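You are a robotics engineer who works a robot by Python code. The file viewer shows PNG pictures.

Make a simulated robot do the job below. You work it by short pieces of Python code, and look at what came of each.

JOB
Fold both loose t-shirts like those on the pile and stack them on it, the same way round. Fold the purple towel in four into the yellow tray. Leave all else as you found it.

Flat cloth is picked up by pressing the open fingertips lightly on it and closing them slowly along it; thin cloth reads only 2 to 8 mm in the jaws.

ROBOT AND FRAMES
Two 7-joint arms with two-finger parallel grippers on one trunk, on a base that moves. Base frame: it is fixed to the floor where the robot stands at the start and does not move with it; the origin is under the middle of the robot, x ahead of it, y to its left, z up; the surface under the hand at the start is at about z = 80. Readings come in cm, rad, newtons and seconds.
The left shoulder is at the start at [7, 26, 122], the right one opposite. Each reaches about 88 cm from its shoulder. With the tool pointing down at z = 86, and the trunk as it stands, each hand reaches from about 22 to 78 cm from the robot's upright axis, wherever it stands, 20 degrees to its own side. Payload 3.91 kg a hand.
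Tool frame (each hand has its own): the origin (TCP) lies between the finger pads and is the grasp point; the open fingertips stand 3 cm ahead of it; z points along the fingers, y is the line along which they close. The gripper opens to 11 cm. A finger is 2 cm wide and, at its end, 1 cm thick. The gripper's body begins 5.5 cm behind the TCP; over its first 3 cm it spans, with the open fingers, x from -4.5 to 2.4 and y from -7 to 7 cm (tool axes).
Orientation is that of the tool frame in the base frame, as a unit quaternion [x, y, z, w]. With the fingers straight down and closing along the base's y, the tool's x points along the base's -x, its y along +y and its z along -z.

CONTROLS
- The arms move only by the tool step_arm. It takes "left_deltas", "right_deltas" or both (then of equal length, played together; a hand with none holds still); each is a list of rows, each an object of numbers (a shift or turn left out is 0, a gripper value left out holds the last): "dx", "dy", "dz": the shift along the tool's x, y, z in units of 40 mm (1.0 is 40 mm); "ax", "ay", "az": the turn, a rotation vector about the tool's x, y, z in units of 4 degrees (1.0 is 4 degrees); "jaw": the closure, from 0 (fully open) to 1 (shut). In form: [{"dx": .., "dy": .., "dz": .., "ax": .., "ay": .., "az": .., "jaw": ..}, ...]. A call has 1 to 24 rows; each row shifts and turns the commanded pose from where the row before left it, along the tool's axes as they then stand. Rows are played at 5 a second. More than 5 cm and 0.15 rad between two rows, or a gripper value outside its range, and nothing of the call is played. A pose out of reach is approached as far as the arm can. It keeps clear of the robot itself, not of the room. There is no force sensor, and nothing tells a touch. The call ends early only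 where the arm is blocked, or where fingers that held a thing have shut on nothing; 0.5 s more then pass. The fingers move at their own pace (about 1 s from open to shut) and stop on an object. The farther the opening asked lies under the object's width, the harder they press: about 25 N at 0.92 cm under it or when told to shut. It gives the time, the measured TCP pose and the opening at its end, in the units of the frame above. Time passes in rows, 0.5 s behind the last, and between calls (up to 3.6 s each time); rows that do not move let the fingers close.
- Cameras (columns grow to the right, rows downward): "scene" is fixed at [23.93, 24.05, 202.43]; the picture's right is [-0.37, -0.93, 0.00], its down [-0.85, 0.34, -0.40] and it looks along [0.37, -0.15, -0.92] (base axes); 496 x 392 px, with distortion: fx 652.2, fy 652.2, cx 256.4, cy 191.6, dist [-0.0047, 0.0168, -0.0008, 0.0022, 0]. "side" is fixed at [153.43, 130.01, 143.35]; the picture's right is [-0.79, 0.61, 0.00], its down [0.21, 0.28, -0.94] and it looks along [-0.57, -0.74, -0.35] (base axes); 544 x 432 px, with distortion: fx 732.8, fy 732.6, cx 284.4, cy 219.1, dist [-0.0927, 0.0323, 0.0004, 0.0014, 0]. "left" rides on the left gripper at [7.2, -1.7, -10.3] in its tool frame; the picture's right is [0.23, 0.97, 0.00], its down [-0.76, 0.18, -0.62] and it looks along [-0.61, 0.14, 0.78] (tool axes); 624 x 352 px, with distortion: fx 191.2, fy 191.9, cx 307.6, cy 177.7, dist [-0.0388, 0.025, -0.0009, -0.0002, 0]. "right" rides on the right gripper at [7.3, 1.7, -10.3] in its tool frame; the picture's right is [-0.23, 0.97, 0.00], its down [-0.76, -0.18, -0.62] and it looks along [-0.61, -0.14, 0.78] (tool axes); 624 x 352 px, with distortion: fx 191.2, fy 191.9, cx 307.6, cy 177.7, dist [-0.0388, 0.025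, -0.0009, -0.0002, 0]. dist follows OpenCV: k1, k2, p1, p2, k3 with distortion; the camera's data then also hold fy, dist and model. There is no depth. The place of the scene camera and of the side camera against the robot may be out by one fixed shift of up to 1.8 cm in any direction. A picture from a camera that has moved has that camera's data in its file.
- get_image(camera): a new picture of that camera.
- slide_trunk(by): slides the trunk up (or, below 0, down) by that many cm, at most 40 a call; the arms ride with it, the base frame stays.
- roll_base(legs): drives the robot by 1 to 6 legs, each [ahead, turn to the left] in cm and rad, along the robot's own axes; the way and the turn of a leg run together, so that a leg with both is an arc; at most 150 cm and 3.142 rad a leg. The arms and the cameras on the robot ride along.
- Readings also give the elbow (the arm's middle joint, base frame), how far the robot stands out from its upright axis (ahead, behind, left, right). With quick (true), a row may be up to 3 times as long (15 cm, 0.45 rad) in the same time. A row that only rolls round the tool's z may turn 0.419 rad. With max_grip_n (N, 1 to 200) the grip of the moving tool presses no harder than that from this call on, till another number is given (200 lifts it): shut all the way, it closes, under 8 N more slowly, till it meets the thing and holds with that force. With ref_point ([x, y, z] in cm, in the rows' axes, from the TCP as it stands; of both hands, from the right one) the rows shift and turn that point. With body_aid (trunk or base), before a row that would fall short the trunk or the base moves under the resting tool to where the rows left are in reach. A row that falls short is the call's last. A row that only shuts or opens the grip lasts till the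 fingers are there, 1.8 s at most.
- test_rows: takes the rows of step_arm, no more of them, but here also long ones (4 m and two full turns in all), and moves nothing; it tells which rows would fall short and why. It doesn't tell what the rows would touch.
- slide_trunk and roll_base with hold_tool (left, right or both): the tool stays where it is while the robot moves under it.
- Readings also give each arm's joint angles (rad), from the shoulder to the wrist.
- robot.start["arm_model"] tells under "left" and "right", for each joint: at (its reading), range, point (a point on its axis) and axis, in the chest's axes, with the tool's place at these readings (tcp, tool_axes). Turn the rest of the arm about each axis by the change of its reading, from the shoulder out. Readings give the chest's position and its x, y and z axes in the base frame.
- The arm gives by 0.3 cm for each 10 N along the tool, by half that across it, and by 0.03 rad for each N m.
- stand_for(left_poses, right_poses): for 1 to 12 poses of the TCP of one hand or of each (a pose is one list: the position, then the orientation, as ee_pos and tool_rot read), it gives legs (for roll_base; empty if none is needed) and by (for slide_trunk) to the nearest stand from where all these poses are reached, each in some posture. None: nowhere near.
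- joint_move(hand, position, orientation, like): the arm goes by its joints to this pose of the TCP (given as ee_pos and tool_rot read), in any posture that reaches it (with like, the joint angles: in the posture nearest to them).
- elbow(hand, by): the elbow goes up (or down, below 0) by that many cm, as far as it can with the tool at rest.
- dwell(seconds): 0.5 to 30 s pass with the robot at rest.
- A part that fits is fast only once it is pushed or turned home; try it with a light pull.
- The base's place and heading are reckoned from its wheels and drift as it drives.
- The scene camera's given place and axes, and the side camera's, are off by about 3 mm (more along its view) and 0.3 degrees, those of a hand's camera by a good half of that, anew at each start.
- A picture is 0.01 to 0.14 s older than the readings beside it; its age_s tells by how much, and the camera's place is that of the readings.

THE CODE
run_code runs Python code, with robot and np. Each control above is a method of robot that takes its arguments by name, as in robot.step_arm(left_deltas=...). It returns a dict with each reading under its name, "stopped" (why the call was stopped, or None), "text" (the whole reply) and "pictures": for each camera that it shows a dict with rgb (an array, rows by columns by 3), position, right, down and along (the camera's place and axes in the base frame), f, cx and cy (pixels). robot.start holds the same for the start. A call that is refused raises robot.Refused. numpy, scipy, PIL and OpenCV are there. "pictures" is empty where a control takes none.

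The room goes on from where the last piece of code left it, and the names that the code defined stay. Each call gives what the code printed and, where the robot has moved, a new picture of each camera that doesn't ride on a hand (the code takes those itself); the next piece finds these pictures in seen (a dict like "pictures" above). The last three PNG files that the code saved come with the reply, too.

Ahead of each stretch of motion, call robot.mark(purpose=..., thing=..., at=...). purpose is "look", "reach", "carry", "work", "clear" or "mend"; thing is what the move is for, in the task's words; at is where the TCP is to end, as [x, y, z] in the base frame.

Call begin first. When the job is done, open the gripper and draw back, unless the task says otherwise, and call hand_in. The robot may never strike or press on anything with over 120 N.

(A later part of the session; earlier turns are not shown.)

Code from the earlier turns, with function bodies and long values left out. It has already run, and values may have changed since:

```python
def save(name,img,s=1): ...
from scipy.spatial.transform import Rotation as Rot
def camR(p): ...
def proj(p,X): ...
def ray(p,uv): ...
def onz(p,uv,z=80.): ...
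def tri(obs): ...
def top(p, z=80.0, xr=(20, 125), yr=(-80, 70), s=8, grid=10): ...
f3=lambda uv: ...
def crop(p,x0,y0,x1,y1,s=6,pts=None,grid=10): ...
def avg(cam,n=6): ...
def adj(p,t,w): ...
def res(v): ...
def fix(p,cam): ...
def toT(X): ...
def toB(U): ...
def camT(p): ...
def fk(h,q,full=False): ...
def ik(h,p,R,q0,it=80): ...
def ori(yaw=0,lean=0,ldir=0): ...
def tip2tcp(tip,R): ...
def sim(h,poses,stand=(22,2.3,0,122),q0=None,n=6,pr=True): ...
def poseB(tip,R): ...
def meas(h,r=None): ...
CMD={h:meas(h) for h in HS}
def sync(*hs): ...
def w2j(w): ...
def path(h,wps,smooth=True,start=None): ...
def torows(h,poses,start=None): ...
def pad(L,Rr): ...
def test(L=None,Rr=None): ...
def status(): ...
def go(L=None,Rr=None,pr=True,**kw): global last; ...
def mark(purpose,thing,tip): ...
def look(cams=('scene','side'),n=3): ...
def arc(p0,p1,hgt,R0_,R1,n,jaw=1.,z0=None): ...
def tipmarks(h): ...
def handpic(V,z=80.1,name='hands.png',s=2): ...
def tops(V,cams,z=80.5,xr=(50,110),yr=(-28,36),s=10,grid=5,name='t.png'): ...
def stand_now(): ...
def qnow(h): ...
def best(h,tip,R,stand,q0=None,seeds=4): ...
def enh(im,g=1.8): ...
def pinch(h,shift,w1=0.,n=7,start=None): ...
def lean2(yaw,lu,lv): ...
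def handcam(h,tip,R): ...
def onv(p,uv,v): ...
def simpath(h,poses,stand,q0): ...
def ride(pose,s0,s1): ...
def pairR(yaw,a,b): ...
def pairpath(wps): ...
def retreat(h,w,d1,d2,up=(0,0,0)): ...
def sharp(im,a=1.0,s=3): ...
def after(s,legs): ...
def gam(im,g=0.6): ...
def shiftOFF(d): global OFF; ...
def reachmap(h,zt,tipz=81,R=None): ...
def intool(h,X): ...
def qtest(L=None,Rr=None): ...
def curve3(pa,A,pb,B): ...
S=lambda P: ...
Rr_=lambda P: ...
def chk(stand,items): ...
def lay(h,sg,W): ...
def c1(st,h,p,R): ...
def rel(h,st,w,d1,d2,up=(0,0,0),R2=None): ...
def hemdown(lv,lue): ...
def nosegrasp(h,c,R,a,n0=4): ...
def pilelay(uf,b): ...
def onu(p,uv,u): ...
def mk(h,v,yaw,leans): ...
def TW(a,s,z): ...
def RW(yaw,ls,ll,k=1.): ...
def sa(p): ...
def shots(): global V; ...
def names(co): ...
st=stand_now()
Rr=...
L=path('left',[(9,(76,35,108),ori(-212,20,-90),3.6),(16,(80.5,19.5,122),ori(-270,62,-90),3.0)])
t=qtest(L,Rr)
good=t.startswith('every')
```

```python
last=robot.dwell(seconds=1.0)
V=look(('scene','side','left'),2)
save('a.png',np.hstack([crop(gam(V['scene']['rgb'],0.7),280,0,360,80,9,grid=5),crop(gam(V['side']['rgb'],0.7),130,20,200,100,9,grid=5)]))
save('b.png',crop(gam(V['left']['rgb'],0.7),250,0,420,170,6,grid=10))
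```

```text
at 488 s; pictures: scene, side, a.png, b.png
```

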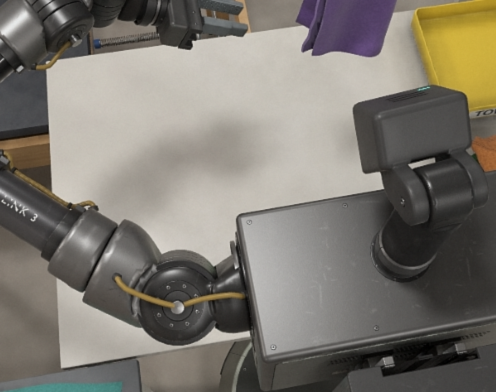

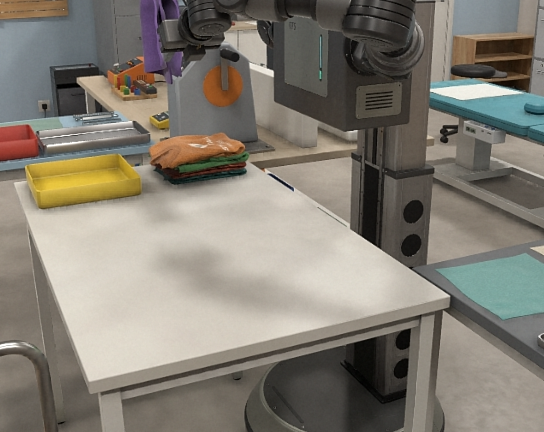

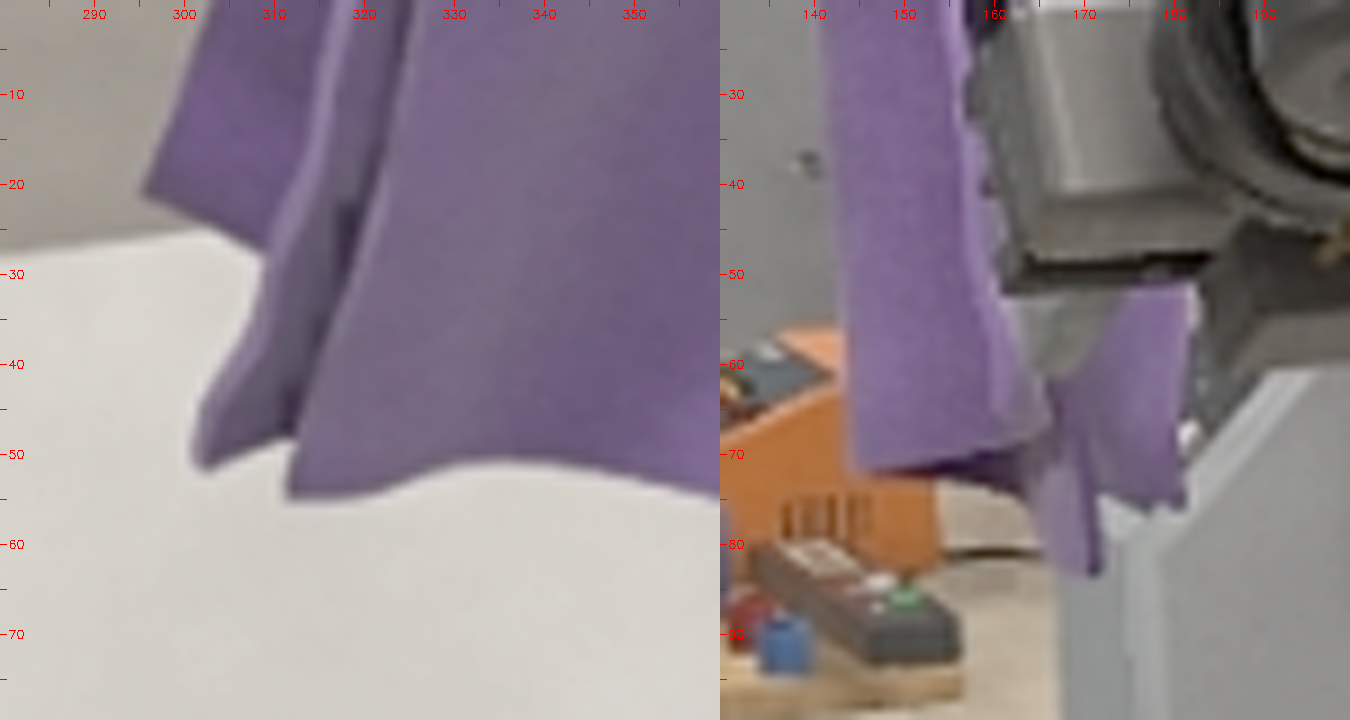

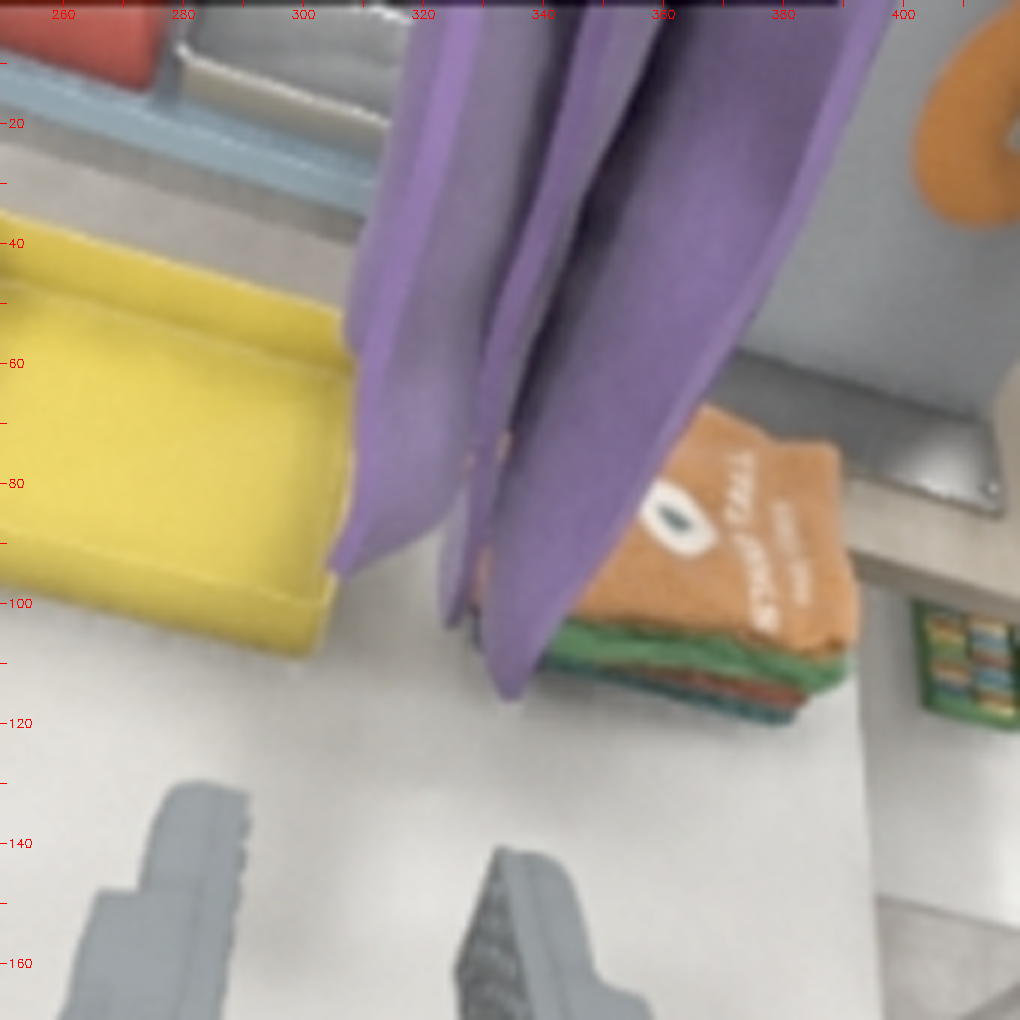

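```python
print('A',tri([(V['scene'],(295,21)),(V['left'],(305,95.5)),(V['side'],(165.5,67))]),tri([(V['scene'],(295,21)),(V['left'],(305,95.5))]))
print('B',tri([(V['scene'],(302,51.5)),(V['left'],(324.5,104)),(V['side'],(171,83))]))
print('3',tri([(V['scene'],(311.5,54.5)),(V['left'],(334.5,116)),(V['side'],(180.5,75.5))]))
print([np.round(x[0],1).tolist() for x in curve3(V['left'],[(308,87),(310,78),(311,65),(314,52),(319,36)],V['scene'],[(295,21),(297,17),(299,11),(301,5),(302.5,0)])])
print([np.round(x[0],1).tolist() for x in curve3(V['left'],[(327,95),(329,80),(331,62),(335,48),(340,33)],V['scene'],[(302,51),(302,44),(306,38),(309,30),(313,20),(315,10),(317,0)])])
print(meas('left')[0],meas('right')[0])
```

```text
A (array([ 81.07,  11.14, 118.69]), array([0.31, 0.18, 0.45])) (array([ 81.15,  11.19, 119.03]), array([0.04, 0.04]))
B (array([ 78.59,   9.47, 115.15]), array([0.96, 1.24, 0.83]))
3 (array([ 76.82,   9.44, 115.8 ]), array([0.26, 0.5 , 0.33]))
[[81.0, 11.0, 120.0], [81.0, 10.8, 121.0], [81.2, 10.5, 122.1], [81.2, 10.3, 123.3], [80.9, 10.3, 124.5]]
[[78.6, 9.8, 118.5], [78.9, 9.3, 120.1], [79.2, 8.9, 121.9], [79.3, 8.8, 123.2], [79.3, 8.7, 124.6]]
[ 80.47  19.5  121.94] [ 78.18   2.82 133.2 ]
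at 488 s; pictures: none, as the robot has not moved
```

```python
sync();tip=np.array([81.25,8.95,120.1]);Rg=ori(-270,71,-90)
L=path('left',[(4,tip-Rg[:,2]*4.2,Rg,2.5),(5,tip,None,None)])
L+=path('left',[(4,None,None,0.)],start=L[-1]);L+=[L[-1]]*2
t=qtest(L,None);print(t)
if t.startswith('every'):
    mark('mend','purple towel',tip)
    go(L,None)
    V=look(('scene','side','left'),2)
    save('a.png',np.hstack([crop(gam(V['scene']['rgb'],0.7),260,0,360,80,8,grid=5),crop(gam(V['left']['rgb'],0.7),240,40,400,200,4,grid=10)]))
```

```text
every row is in reach
left tip [ 81.26   8.9  120.13] cmd [ 81.25   8.95 120.1 ] rot err 0.4 w 0.28 q [ 1.85  0.74 -1.73  2.04 -0.22  0.34 -1.48] elbow [ 69.79  56.59 130.2 ]
right tip [ 78.19   2.81 133.2 ] cmd [ 78.18   2.82 133.2 ] rot err 0.0 w 0.68 q [ 2.75 -0.02 -2.16  1.42 -1.23  1.2   1.29] elbow [ 56.82 -15.53 156.8 ]
at 496 s; pictures: scene, side, a.png
```

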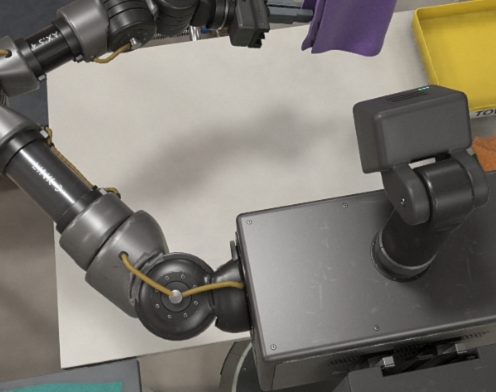

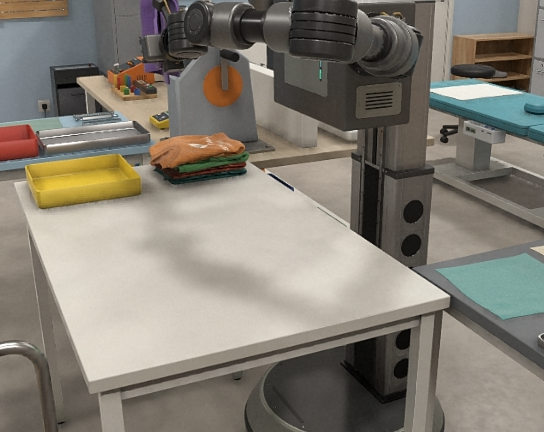

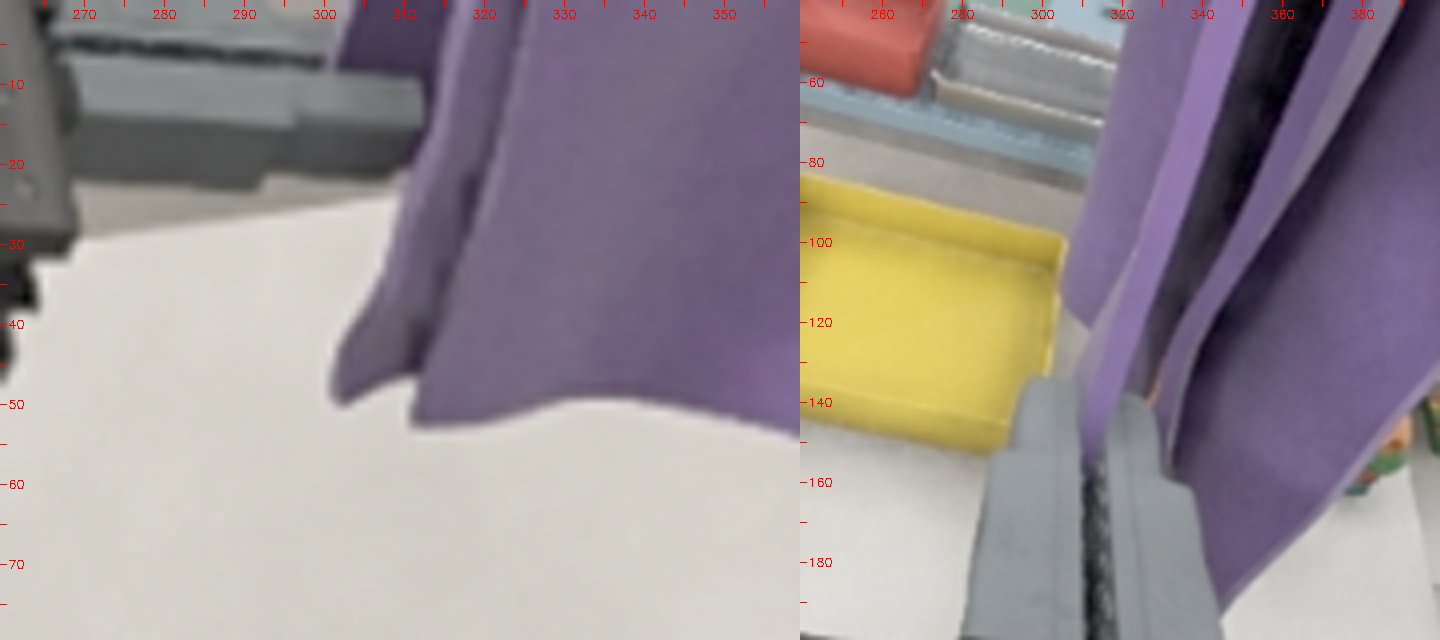

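```python
L=path('left',[(9,(79.5,16,129),lean2(-270,2,-25),None),(4,(79,17,130),lean2(-270,2,-15),None),(10,(77,21,131),lean2(-270,2,25),None),(3,None,None,None)])
Rr=path('right',[(9,(78,2.0,125),lean2(-270,2,12),None),(4,(78,0.5,125),lean2(-270,2,17),3.6),(5,(77.5,-5,117),lean2(-270,0,35),None),(8,(77,-1,101),lean2(-270,0,60),None)])
print([round(float(np.linalg.norm(a[0]-b[0])),1) for a,b in zip(L,Rr)])
t=qtest(L,Rr);print(t)
for h,ps in (('left',L),('right',Rr)):
    e,el,q=simpath(h,ps,st,qnow(h));print(h,np.round(e.max(),2),np.round(el[[0,8,12,18,-1]],1).tolist(),np.round(torows(h,ps)[1],3))
```

```text
[13.7, 12.5, 11.5, 10.9, 11.0, 11.8, 12.8, 13.9, 14.6, 15.2, 15.8, 16.5, 17.3, 18.7, 20.9, 23.6, 26.1, 28.0, 29.3, 30.8, 32.2, 33.6, 34.8, 35.9, 36.7, 37.2]
every row is in reach
left 0.0 [[68.5, 57.6, 132.7], [61.6, 48.4, 150.5], [59.6, 43.8, 153.7], [54.5, 31.2, 157.4], [51.8, 21.5, 156.1]] [1.66 0.09]
right 0.01 [[56.8, -15.6, 156.4], [62.8, -25.9, 151.5], [62.8, -29.7, 150.1], [63.0, -43.6, 137.4], [64.8, -46.1, 123.1]] [2.63 0.06]
at 496 s; pictures: scene, side
```

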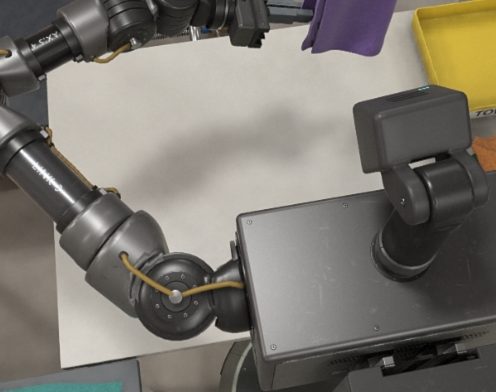

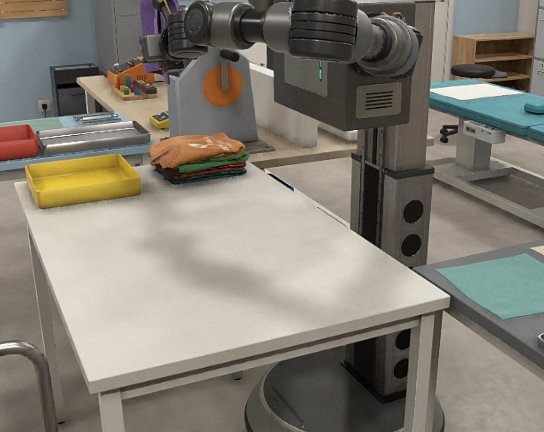

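```python
L=path('left',[(9,(79.5,15.3,128.5),lean2(-270,2,-30),None),(4,(79.3,15.6,129),lean2(-270,2,-25),None),(10,(77,21,131),lean2(-270,2,15),None),(3,None,None,None)])
Rr=path('right',[(9,(78,2.4,125),lean2(-270,2,12),None),(2,(78,2.3,125),lean2(-270,2,14),3.0),(2,(78,1.6,125.3),lean2(-270,2,17),3.6),(5,(77.5,-5,118),lean2(-270,0,35),None),(8,(77,-1,101),lean2(-270,0,60),None)])
print([round(float(np.linalg.norm(a[0]-b[0])),1) for a,b in zip(L,Rr)])
t=qtest(L,Rr);print(t)
if t.startswith('every'):
    mark('mend','purple towel',L[-1][0])
    go(L,Rr)
    last=robot.dwell(seconds=1.5)
    V=look(('scene','side','left','right'),2)
    save('a.png',np.hstack([crop(gam(V['scene']['rgb'],0.7),190,0,380,200,4),crop(gam(V['side']['rgb'],0.7),120,0,280,200,4)]))
    save('b.png',np.vstack([crop(gam(V['left']['rgb'],0.8),0,0,624,260,2,grid=20),crop(gam(V['right']['rgb'],0.8),0,0,624,260,2,grid=20)]))
```

```text
[13.7, 12.5, 11.4, 10.8, 10.8, 11.4, 12.2, 13.0, 13.5, 13.6, 13.8, 14.0, 14.5, 15.9, 18.4, 21.4, 24.3, 26.4, 28.1, 29.8, 31.4, 33.1, 34.5, 35.7, 36.6, 37.2]
every row is in reach
left tip [ 77.01  21.   130.98] cmd [ 77.  21. 131.] rot err 0.5 w 0.28 q [ 2.84 -0.1  -2.36  1.57 -1.24  1.2  -1.98] elbow [ 54.04  27.03 157.5 ]
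right tip [ 77.    -1.07 101.01] cmd [ 77.  -1. 101.] rot err 0.4 w 3.58 q [ 1.63  0.94 -1.92  2.16 -0.33  0.25  1.26] elbow [ 65.44 -47.64 122.9 ]
at 507 s; pictures: scene, side, a.png, b.png
```

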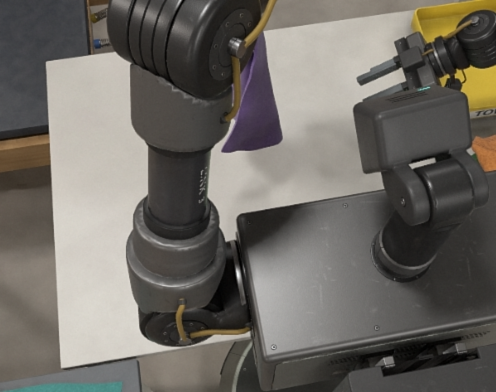

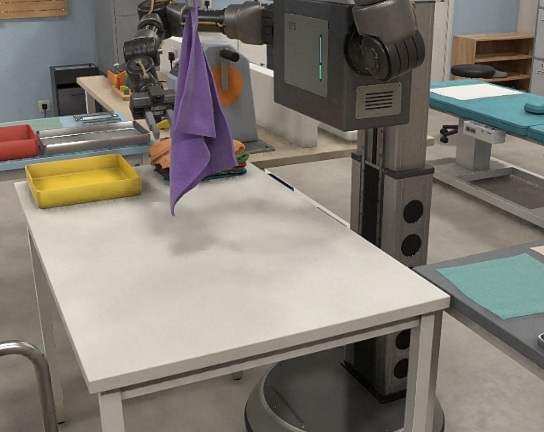

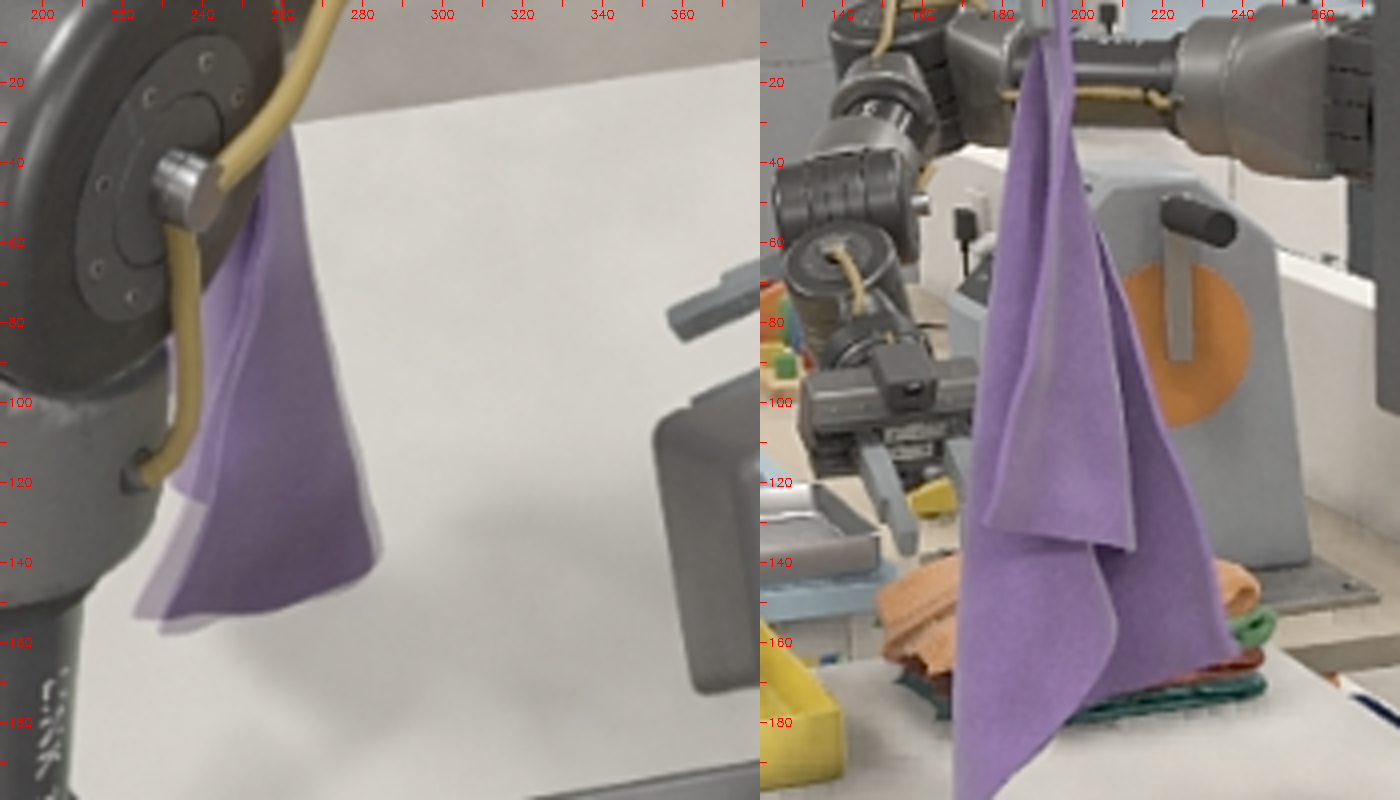

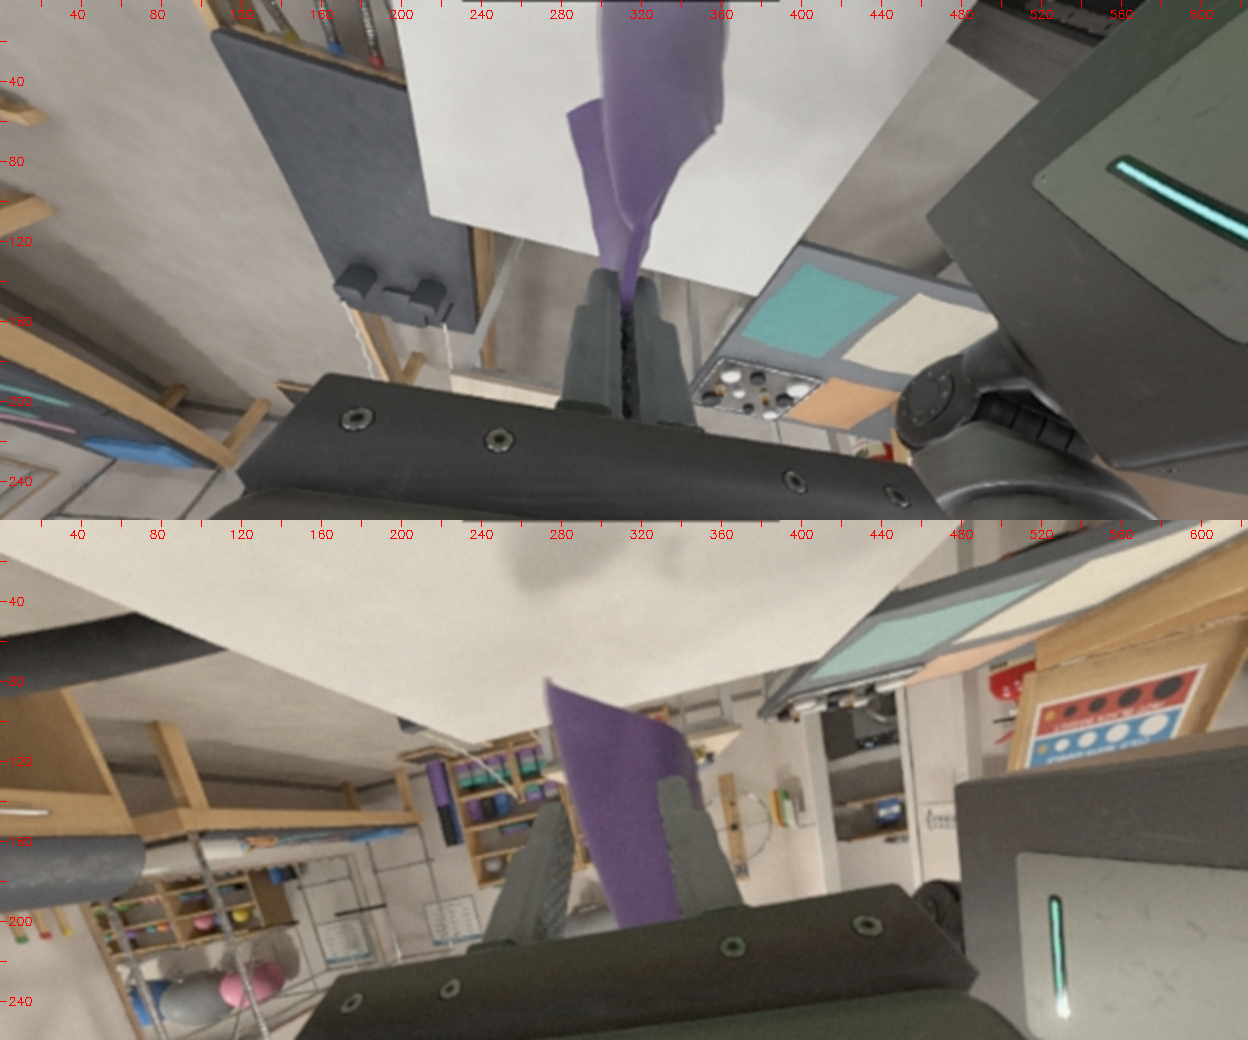

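```python
V=look(('scene','side','left','right'),1)
save('a.png',np.hstack([crop(gam(V['scene']['rgb'],0.7),200,60,310,170,7,grid=5),crop(gam(V['side']['rgb'],0.7),155,110,265,220,7,grid=5)]))
save('b.png',np.hstack([crop(gam(V['left']['rgb'],0.8),260,0,400,160,4,grid=10),crop(gam(V['right']['rgb'],0.8),240,60,400,220,4,grid=10)]))
```

```text
at 511 s; pictures: a.png, b.png
```

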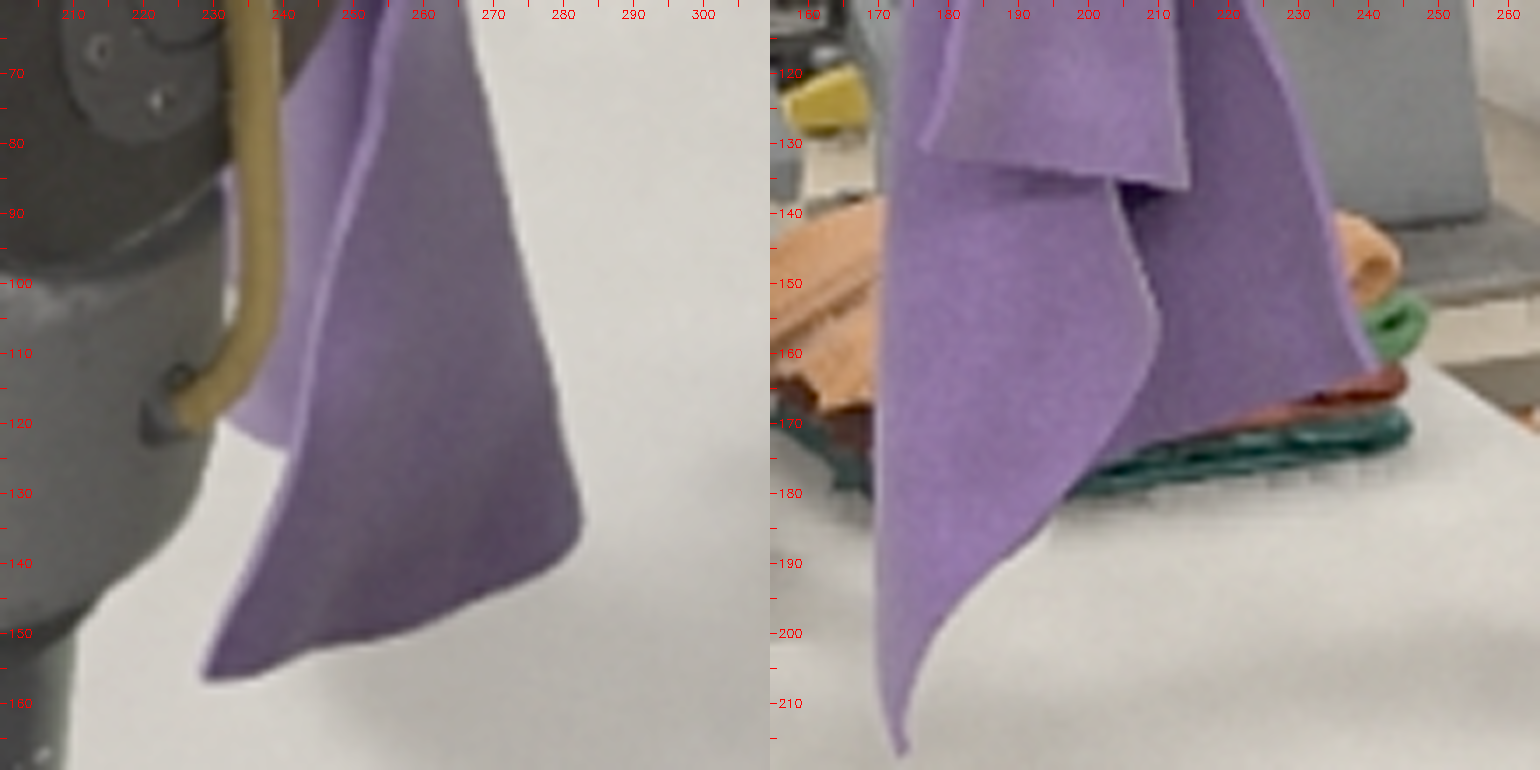

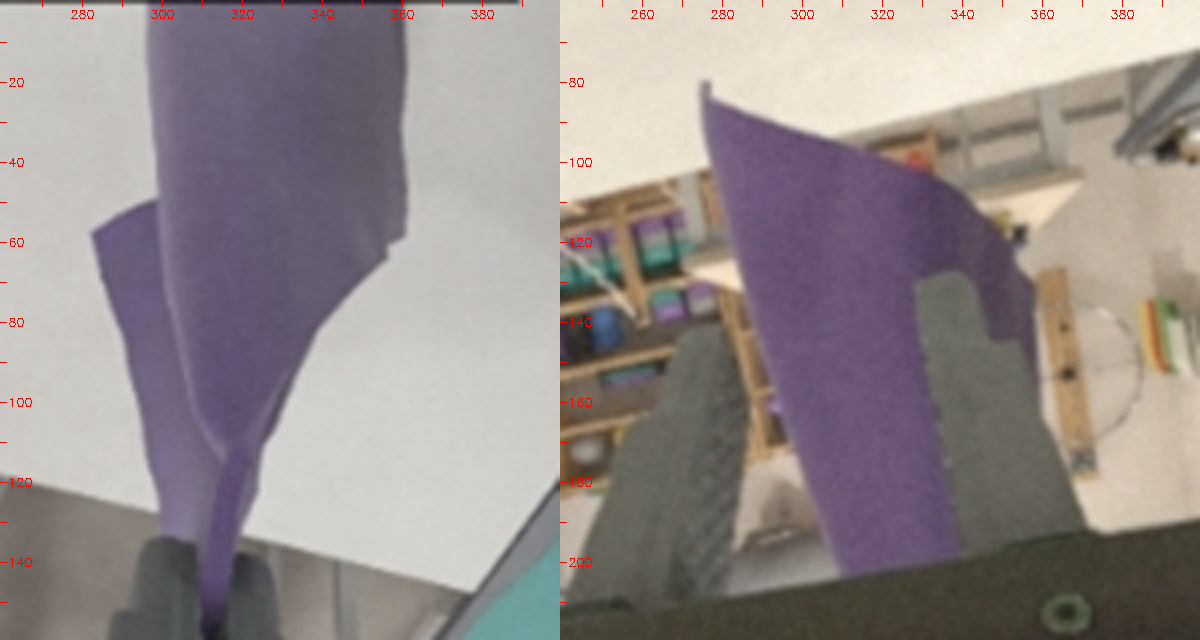

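```python
Cc,r=tri([(V['scene'],(228.5,156.5)),(V['side'],(241,163))]);print(Cc,r,np.round(proj(V['right'],np.array([Cc]))),np.round(proj(V['left'],np.array([Cc]))))
print([np.round(x[0],1).tolist() for x in curve3(V['scene'],[(235,156),(243,152.5),(255,150.5),(266,146),(278,141)],V['right'],[(358,131),(353,124),(347,115),(338,106),(325,100),(305,95)])])
print([np.round(x[0],1).tolist() for x in curve3(V['scene'],[(233,146),(239,131),(243,115),(247,97)],V['side'],[(241,163),(237,152),(234,139),(229,125),(223,110)])])
print('D',tri([(V['right'],(276,79.5)),(V['side'],(173,217.5))]))
```

```text
[69.44 24.09 99.68] [0.08 0.08] [[357. 133.]] [[357.  57.]]
[[71.5, 22.8, 95.2], [72.4, 21.2, 94.4], [71.1, 19.2, 97.1], [72.3, 16.9, 95.8], [73.1, 14.5, 95.4]]
[[70.0, 23.2, 102.0], [70.6, 21.9, 106.0], [71.6, 21.0, 109.3], [72.7, 20.5, 110.8]]
D (array([82.63, 18.43, 87.96]), array([0.29, 0.29]))
at 511 s; pictures: none, as the robot has not moved
```

```python
sync();Rl0=CMD['left'][1];p0=CMD['left'][0];N=21;L=[]
for i in range(1,N+1):
    t_=i/N;s_=0.62*t_+0.38*(3*t_*t_-2*t_**3)
    L.append((p0+(np.array([74,20,131.])-p0)*s_,Rot.from_euler('z',140*s_,degrees=True).as_matrix()@Rl0,1.))
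Rr=path('right',[(9,None,None,None),(12,(74.6,5.0,103),ori(-293,62,67),3.6)])
t=qtest(L,Rr);print(t)
for h,ps in (('left',L),('right',Rr)):
    e,el,q=simpath(h,ps,st,qnow(h));print(h,np.round(e.max(),2),np.round(el[[0,8,12,-1]],1).tolist(),np.round(torows(h,ps)[1],3))
print(c1(st,'right',np.array([78.8,14.8,101]),ori(-293,72,67)))
if t.startswith('every'):
    mark('mend','purple towel',Rr[-1][0])
    go(L,Rr)
    last=robot.dwell(seconds=1.5)
    V=look(('scene','side','right'),1)
    save('a.png',np.hstack([crop(gam(V['scene']['rgb'],0.7),220,0,380,170,5,grid=10),crop(gam(V['side']['rgb'],0.7),130,50,270,220,5,grid=10)]))
    save('b.png',crop(gam(V['right']['rgb'],0.7),200,20,440,220,4,grid=10))
```

```text
left hand would fall short: row 9 (row 9: joint 3 at its end (1 is at the shoulder); short by 0.2 cm and 0.07 rad; another posture of the arm reaches the last pose; with 
left 0.34 [[53.5, 28.0, 157.3], [55.6, 25.5, 155.8], [56.4, 28.9, 156.2], [60.5, 42.2, 153.5]] [0.17 0.14]
right 0.0 [[64.6, -46.2, 122.8], [64.6, -46.2, 122.8], [64.5, -46.4, 122.3], [68.2, -42.7, 121.6]] [0.84 0.03]
0.0
at 511 s; pictures: scene, side
```

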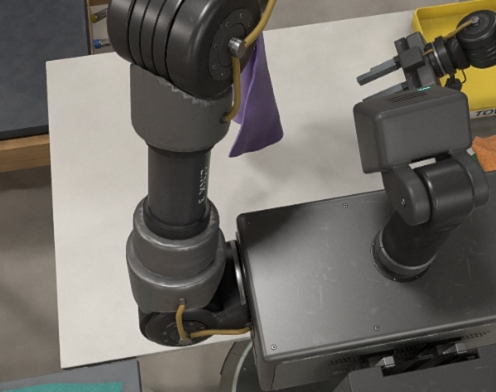

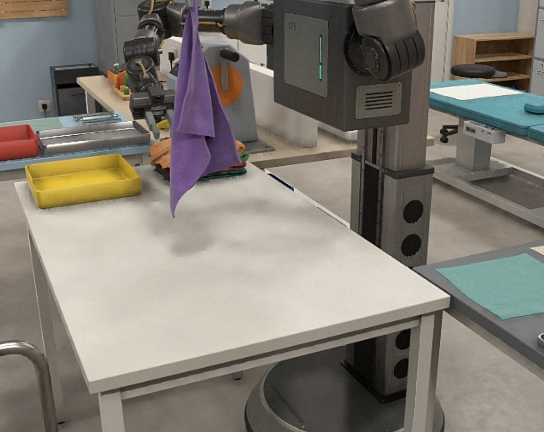

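```python
L=[]
for i in range(1,N+1):
    t_=i/N;s_=0.62*t_+0.38*(3*t_*t_-2*t_**3)
    ln=np.interp(s_,[0,0.4,0.7,1],[15.1,6,6,10])
    L.append((p0+(np.array([74,20,129.])-p0)*min(1,s_*1.6),ori(-270+140*s_,ln,82.4+(230-82.4)*s_),1.))
Rr=path('right',[(9,None,None,None),(12,(74.6,5.0,101),ori(-293,62,67),3.6)])
t=qtest(L,Rr);print(t)
for h,ps in (('left',L),('right',Rr)):
    e,el,q=simpath(h,ps,st,qnow(h));print(h,np.round(e.max(),2),np.round(el[[0,8,12,-1]],1).tolist(),np.round(torows(h,ps)[1],3))
print(c1(st,'right',np.array([78.8,14.8,99]),ori(-293,72,67)))
if t.startswith('every'):
    mark('mend','purple towel',Rr[-1][0])
    go(L,Rr)
    last=robot.dwell(seconds=1.5)
    V=look(('scene','side','right'),1)
    save('a.png',np.hstack([crop(gam(V['scene']['rgb'],0.7),220,0,380,170,5,grid=10),crop(gam(V['side']['rgb'],0.7),130,50,270,220,5,grid=10)]))
    save('b.png',crop(gam(V['right']['rgb'],0.7),200,20,440,220,4,grid=10))
```

```text
every row is in reach
left 0.0 [[53.7, 28.3, 157.3], [58.2, 36.1, 155.7], [59.6, 38.9, 154.7], [61.7, 43.8, 152.3]] [0.32 0.14]
right 0.0 [[64.6, -46.2, 122.8], [64.6, -46.2, 122.8], [64.5, -46.3, 122.0], [68.0, -42.8, 119.5]] [0.81 0.03]
0.0
left tip [ 74.04  19.91 128.98] cmd [ 74.  20. 129.] rot err 0.5 w 0.28 q [ 2.63  0.31 -1.97  1.73 -1.21  1.11  0.78] elbow [ 59.93  42.   154.1 ]
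right tip [ 74.54   4.96 101.04] cmd [ 74.6   5.  101. ] rot err 0.5 w 3.58 q [ 1.5   0.81 -1.9   2.46 -0.17 -0.53  1.47] elbow [ 68.73 -44.38 119.6 ]
at 518 s; pictures: scene, side, a.png, b.png
```

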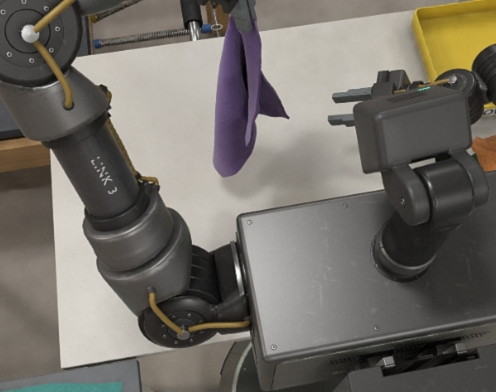

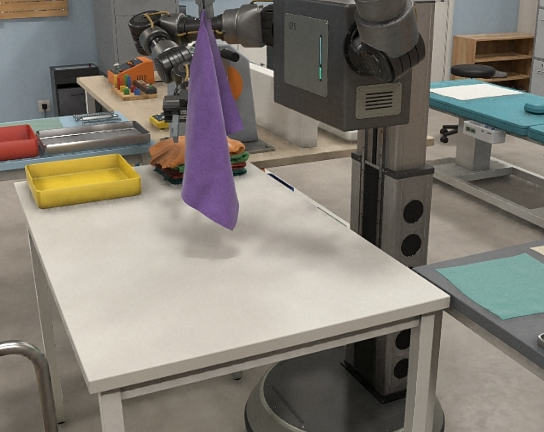

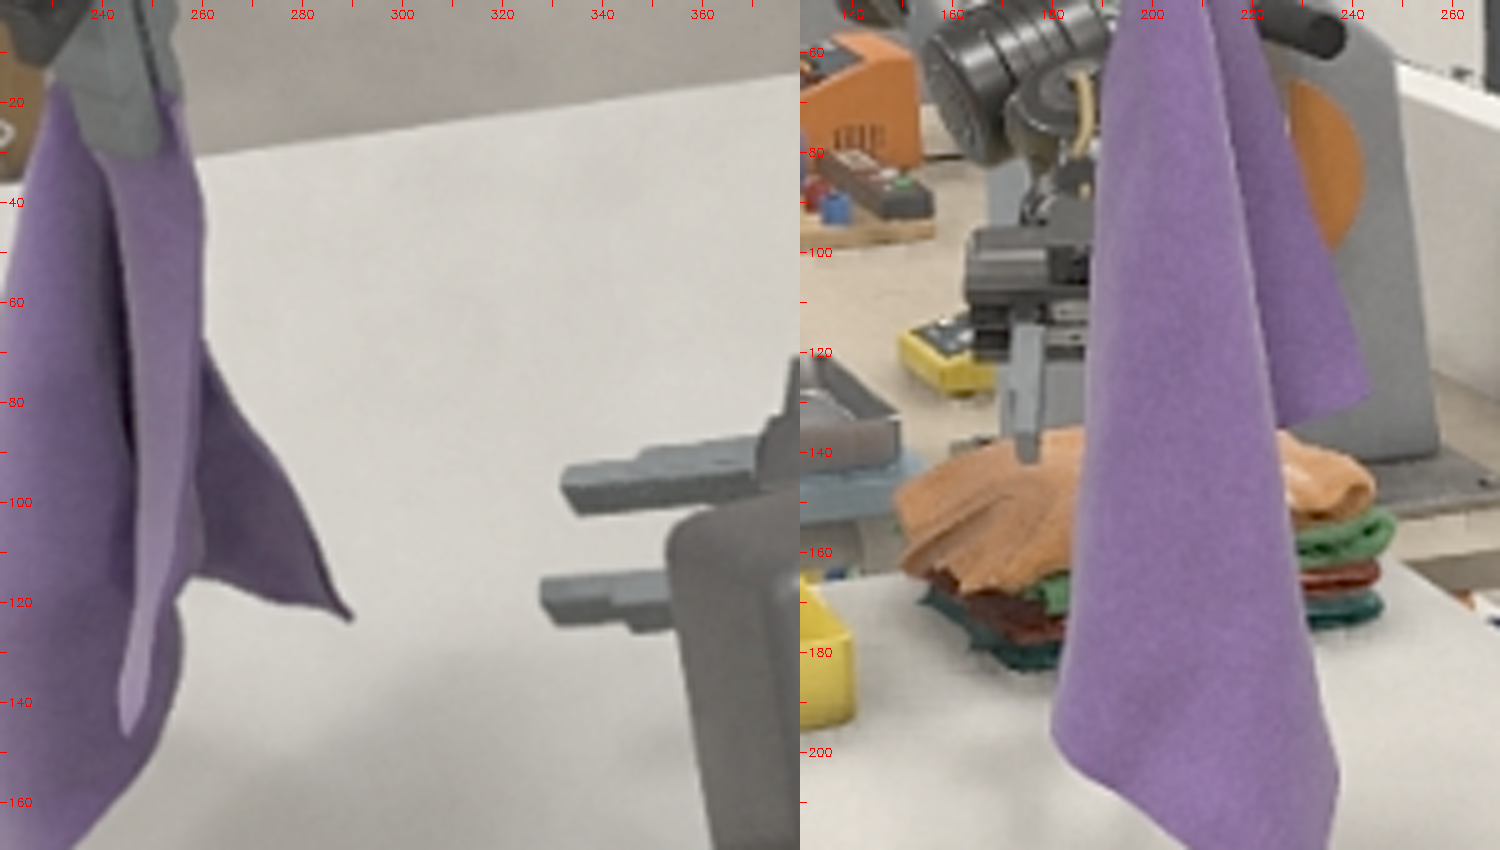

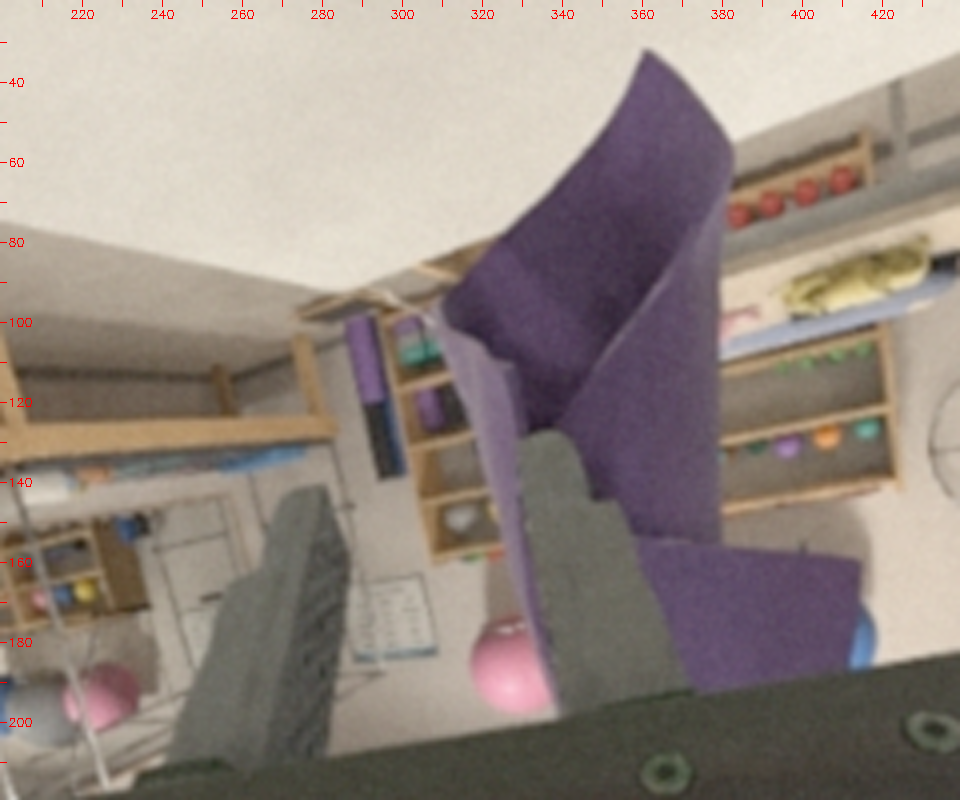

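```python
print(tri([(V['scene'],(290,124)),(V['right'],(328,110))]))
V=look(('scene','right'),1);Vb=look(('scene','right'),1)
save('a.png',np.vstack([np.hstack([crop(gam(v_['scene']['rgb'],0.7),245,60,325,140,6,grid=5),crop(gam(v_['right']['rgb'],0.7),285,80,365,160,6,grid=5)]) for v_ in (V,Vb)]))
```

```text
(array([74.96, 12.06, 97.82]), array([0.04, 0.04]))
at 518 s; pictures: a.png
```

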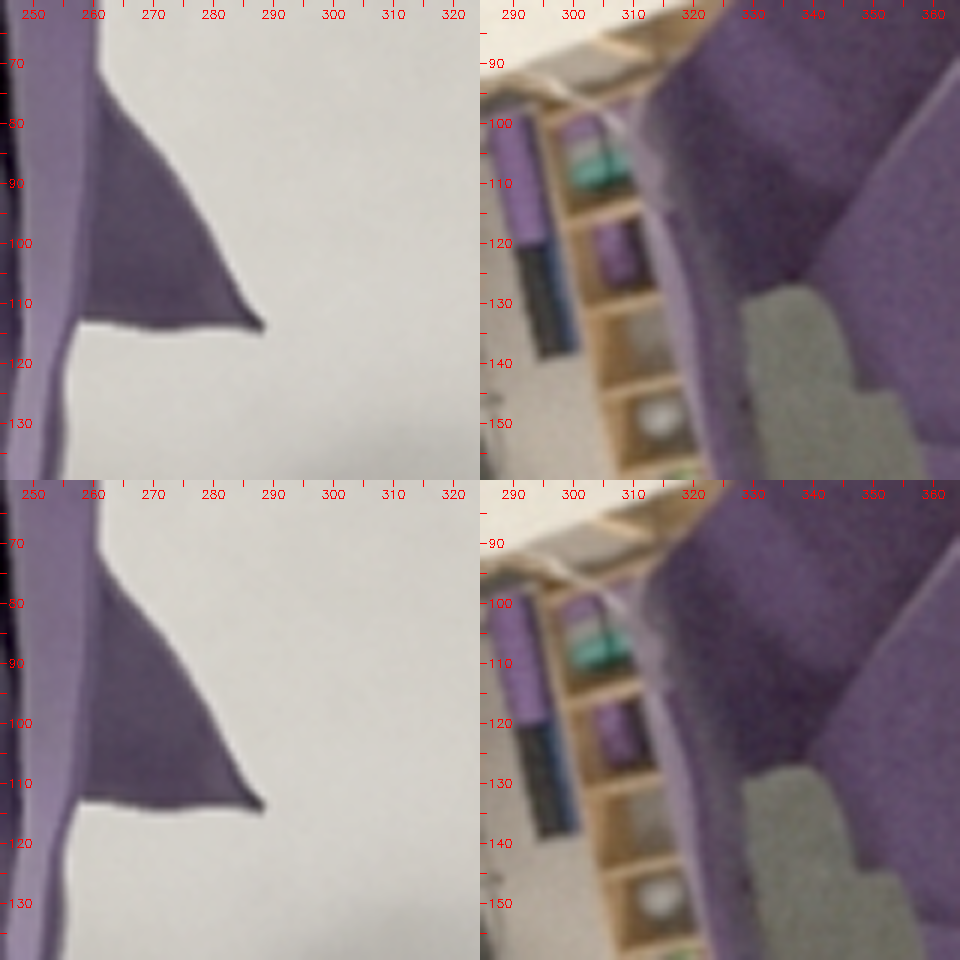

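```python
Cc,r=tri([(V['scene'],(288.5,114.5)),(V['right'],(316,114.5))]);print(Cc,r)
ed=curve3(V['right'],[(317,122),(319,135),(321,148),(324,160)],V['scene'],[(288.5,114.5),(284,108),(280,100),(275,91),(270,84),(262,73)]);print([(np.round(x[0],1).tolist(),round(float(x[1]),2)) for x in ed])
ed2=curve3(V['right'],[(314,110),(312.5,105),(312,99)],V['scene'],[(288.5,114.5),(282,113.7),(272,114.5),(258,113)]);print([(np.round(x[0],1).tolist(),round(float(x[1]),2)) for x in ed2])
print(Cc-meas('left')[0],np.linalg.norm(Cc-meas('left')[0]))
```

```text
[76.64 12.06 98.01] [0.14 0.14]
[([76.6, 12.2, 98.7], 0.02), ([77.0, 12.9, 100.2], 0.0), ([77.3, 13.4, 101.8], 0.02), ([77.5, 13.9, 103.4], 0.02)]
[([77.9, 14.7, 97.0], 0.0), ([79.1, 17.0, 95.9], 0.12), ([79.2, 16.9, 95.2], 0.6)]
[  2.64  -7.88 -30.98] 32.074658895032854
at 518 s; pictures: none, as the robot has not moved
```

```python
sync('right');tip=np.array([77.55,14.55,99.1]);Rg=ori(-296,71,64)
Rr=path('right',[(4,tip-Rg[:,2]*4.5,Rg,4.8),(4,tip,None,4.6)])
Rr+=path('right',[(6,None,None,0.)],start=Rr[-1]);Rr+=[Rr[-1]]
t=qtest(None,Rr);print(t)
if t.startswith('every'):
    mark('mend','purple towel',tip)
    go(None,Rr)
    V=look(('scene','side','right'),2)
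    save('a.png',np.hstack([crop(gam(V['scene']['rgb'],0.7),240,50,340,150,7,grid=5),crop(gam(V['right']['rgb'],0.7),240,60,380,200,5,grid=10)]))
```

```text
every row is in reach
left tip [ 74.    19.94 128.99] cmd [ 74.  20. 129.] rot err 0.4 w 0.28 q [ 2.63  0.31 -1.97  1.73 -1.21  1.11  0.78] elbow [ 59.91  42.09 154.1 ]
right tip [77.55 14.6  99.08] cmd [77.55 14.55 99.1 ] rot err 0.1 w 0.32 q [ 1.24  0.55 -1.8   2.27  0.08 -0.67  1.22] elbow [ 72.48 -36.11 110.8 ]
at 523 s; pictures: scene, side, a.png
```

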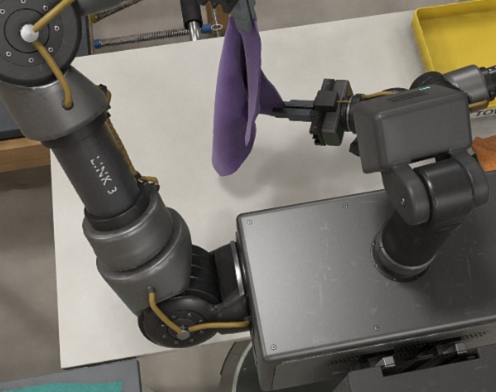

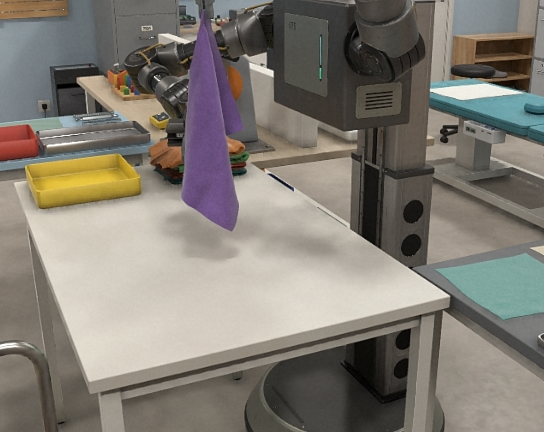

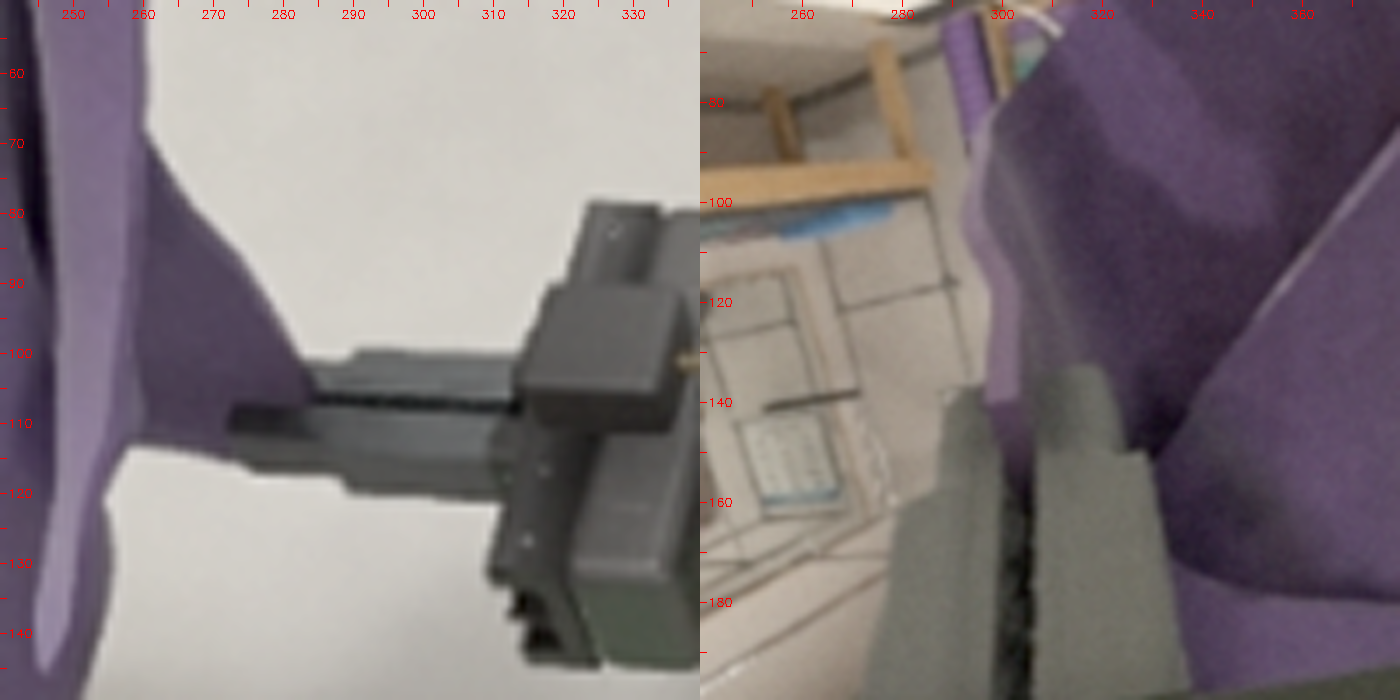

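```python
pL,RL=CMD['left'];pR,RR=CMD['right']
c0=(pL+pR)/2;d0=(pL-pR);n0=np.linalg.norm(d0);d0/=n0
c1_=np.array([70.5,15,110.5]);d1=np.array([0,1,0.]);n1=33.4
RR1=lean2(-270,-8,0);N=23;L=[];Rr=[];ang=np.arccos(d0@d1)
for i in range(1,N+1):
    t_=i/N;s_=0.35*t_+0.65*(3*t_*t_-2*t_**3);sy=min(1,0.75*(t_/0.9)+0.25*(3*min(1,t_/0.9)**2-2*min(1,t_/0.9)**3))
    d=(np.sin((1-s_)*ang)*d0+np.sin(s_*ang)*d1)/np.sin(ang)
    n=n0+(n1-n0)*s_**2.5-0.5*np.sin(np.pi*s_)
    cc=c0+(c1_-c0)*s_+np.array([0,0,2.0])*np.sin(np.pi*s_)
    l0=10*np.array([np.cos(np.radians(230)),np.sin(np.radians(230))]);l_=l0+(np.array([-8,0])-l0)*s_
    L.append((cc+d*n/2,lean2(-130-140*sy,*l_),1.))
    Rr.append((cc-d*n/2,RR@Rot.from_rotvec(Rot.from_matrix(RR.T@RR1).as_rotvec()*s_).as_matrix(),1.))
t=qtest(L,Rr);print(t)
for h,ps in (('left',L),('right',Rr)):
    e,el,q=simpath(h,ps,st,qnow(h));print(h,np.round(e.max(),2),np.round(el[[0,7,14,-1]],1).tolist(),np.round(torows(h,ps)[1],3))
if t.startswith('every'):
    mark('mend','purple towel',L[-1][0])
    go(L,Rr)
    V=look(('scene','side','left','right'),2)
    save('a.png',np.hstack([crop(gam(V['scene']['rgb'],0.8),130,40,430,220,3),crop(gam(V['side']['rgb'],0.7),130,50,310,230,3)]))
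    save('b.png',np.vstack([crop(gam(V['left']['rgb'],0.8),0,0,624,260,2,grid=20),crop(gam(V['right']['rgb'],0.8),0,0,624,260,2,grid=20)]))
```

```text
every row is in reach
left 0.01 [[58.8, 43.6, 154.2], [55.8, 46.3, 154.9], [56.0, 49.5, 153.5], [60.3, 50.0, 150.6]] [1.47 0.13]
right 0.0 [[72.0, -35.0, 112.1], [72.7, -35.6, 128.7], [69.3, -32.0, 141.7], [67.3, -24.8, 147.7]] [1.27 0.08]
left tip [ 70.47  31.68 110.54] cmd [ 70.5  31.7 110.5] rot err 0.3 w 0.28 q [ 2.46  0.56 -2.15  2.28 -1.04  0.66 -1.5 ] elbow [ 63.18  51.18 147.4 ]
right tip [ 70.56  -1.6  110.51] cmd [ 70.5  -1.7 110.5] rot err 0.1 w 0.32 q [ 2.34  0.27 -1.95  2.14 -0.99  0.68  1.9 ] elbow [ 68.32 -26.26 147.5 ]
at 530 s; pictures: scene, side, a.png, b.png
```

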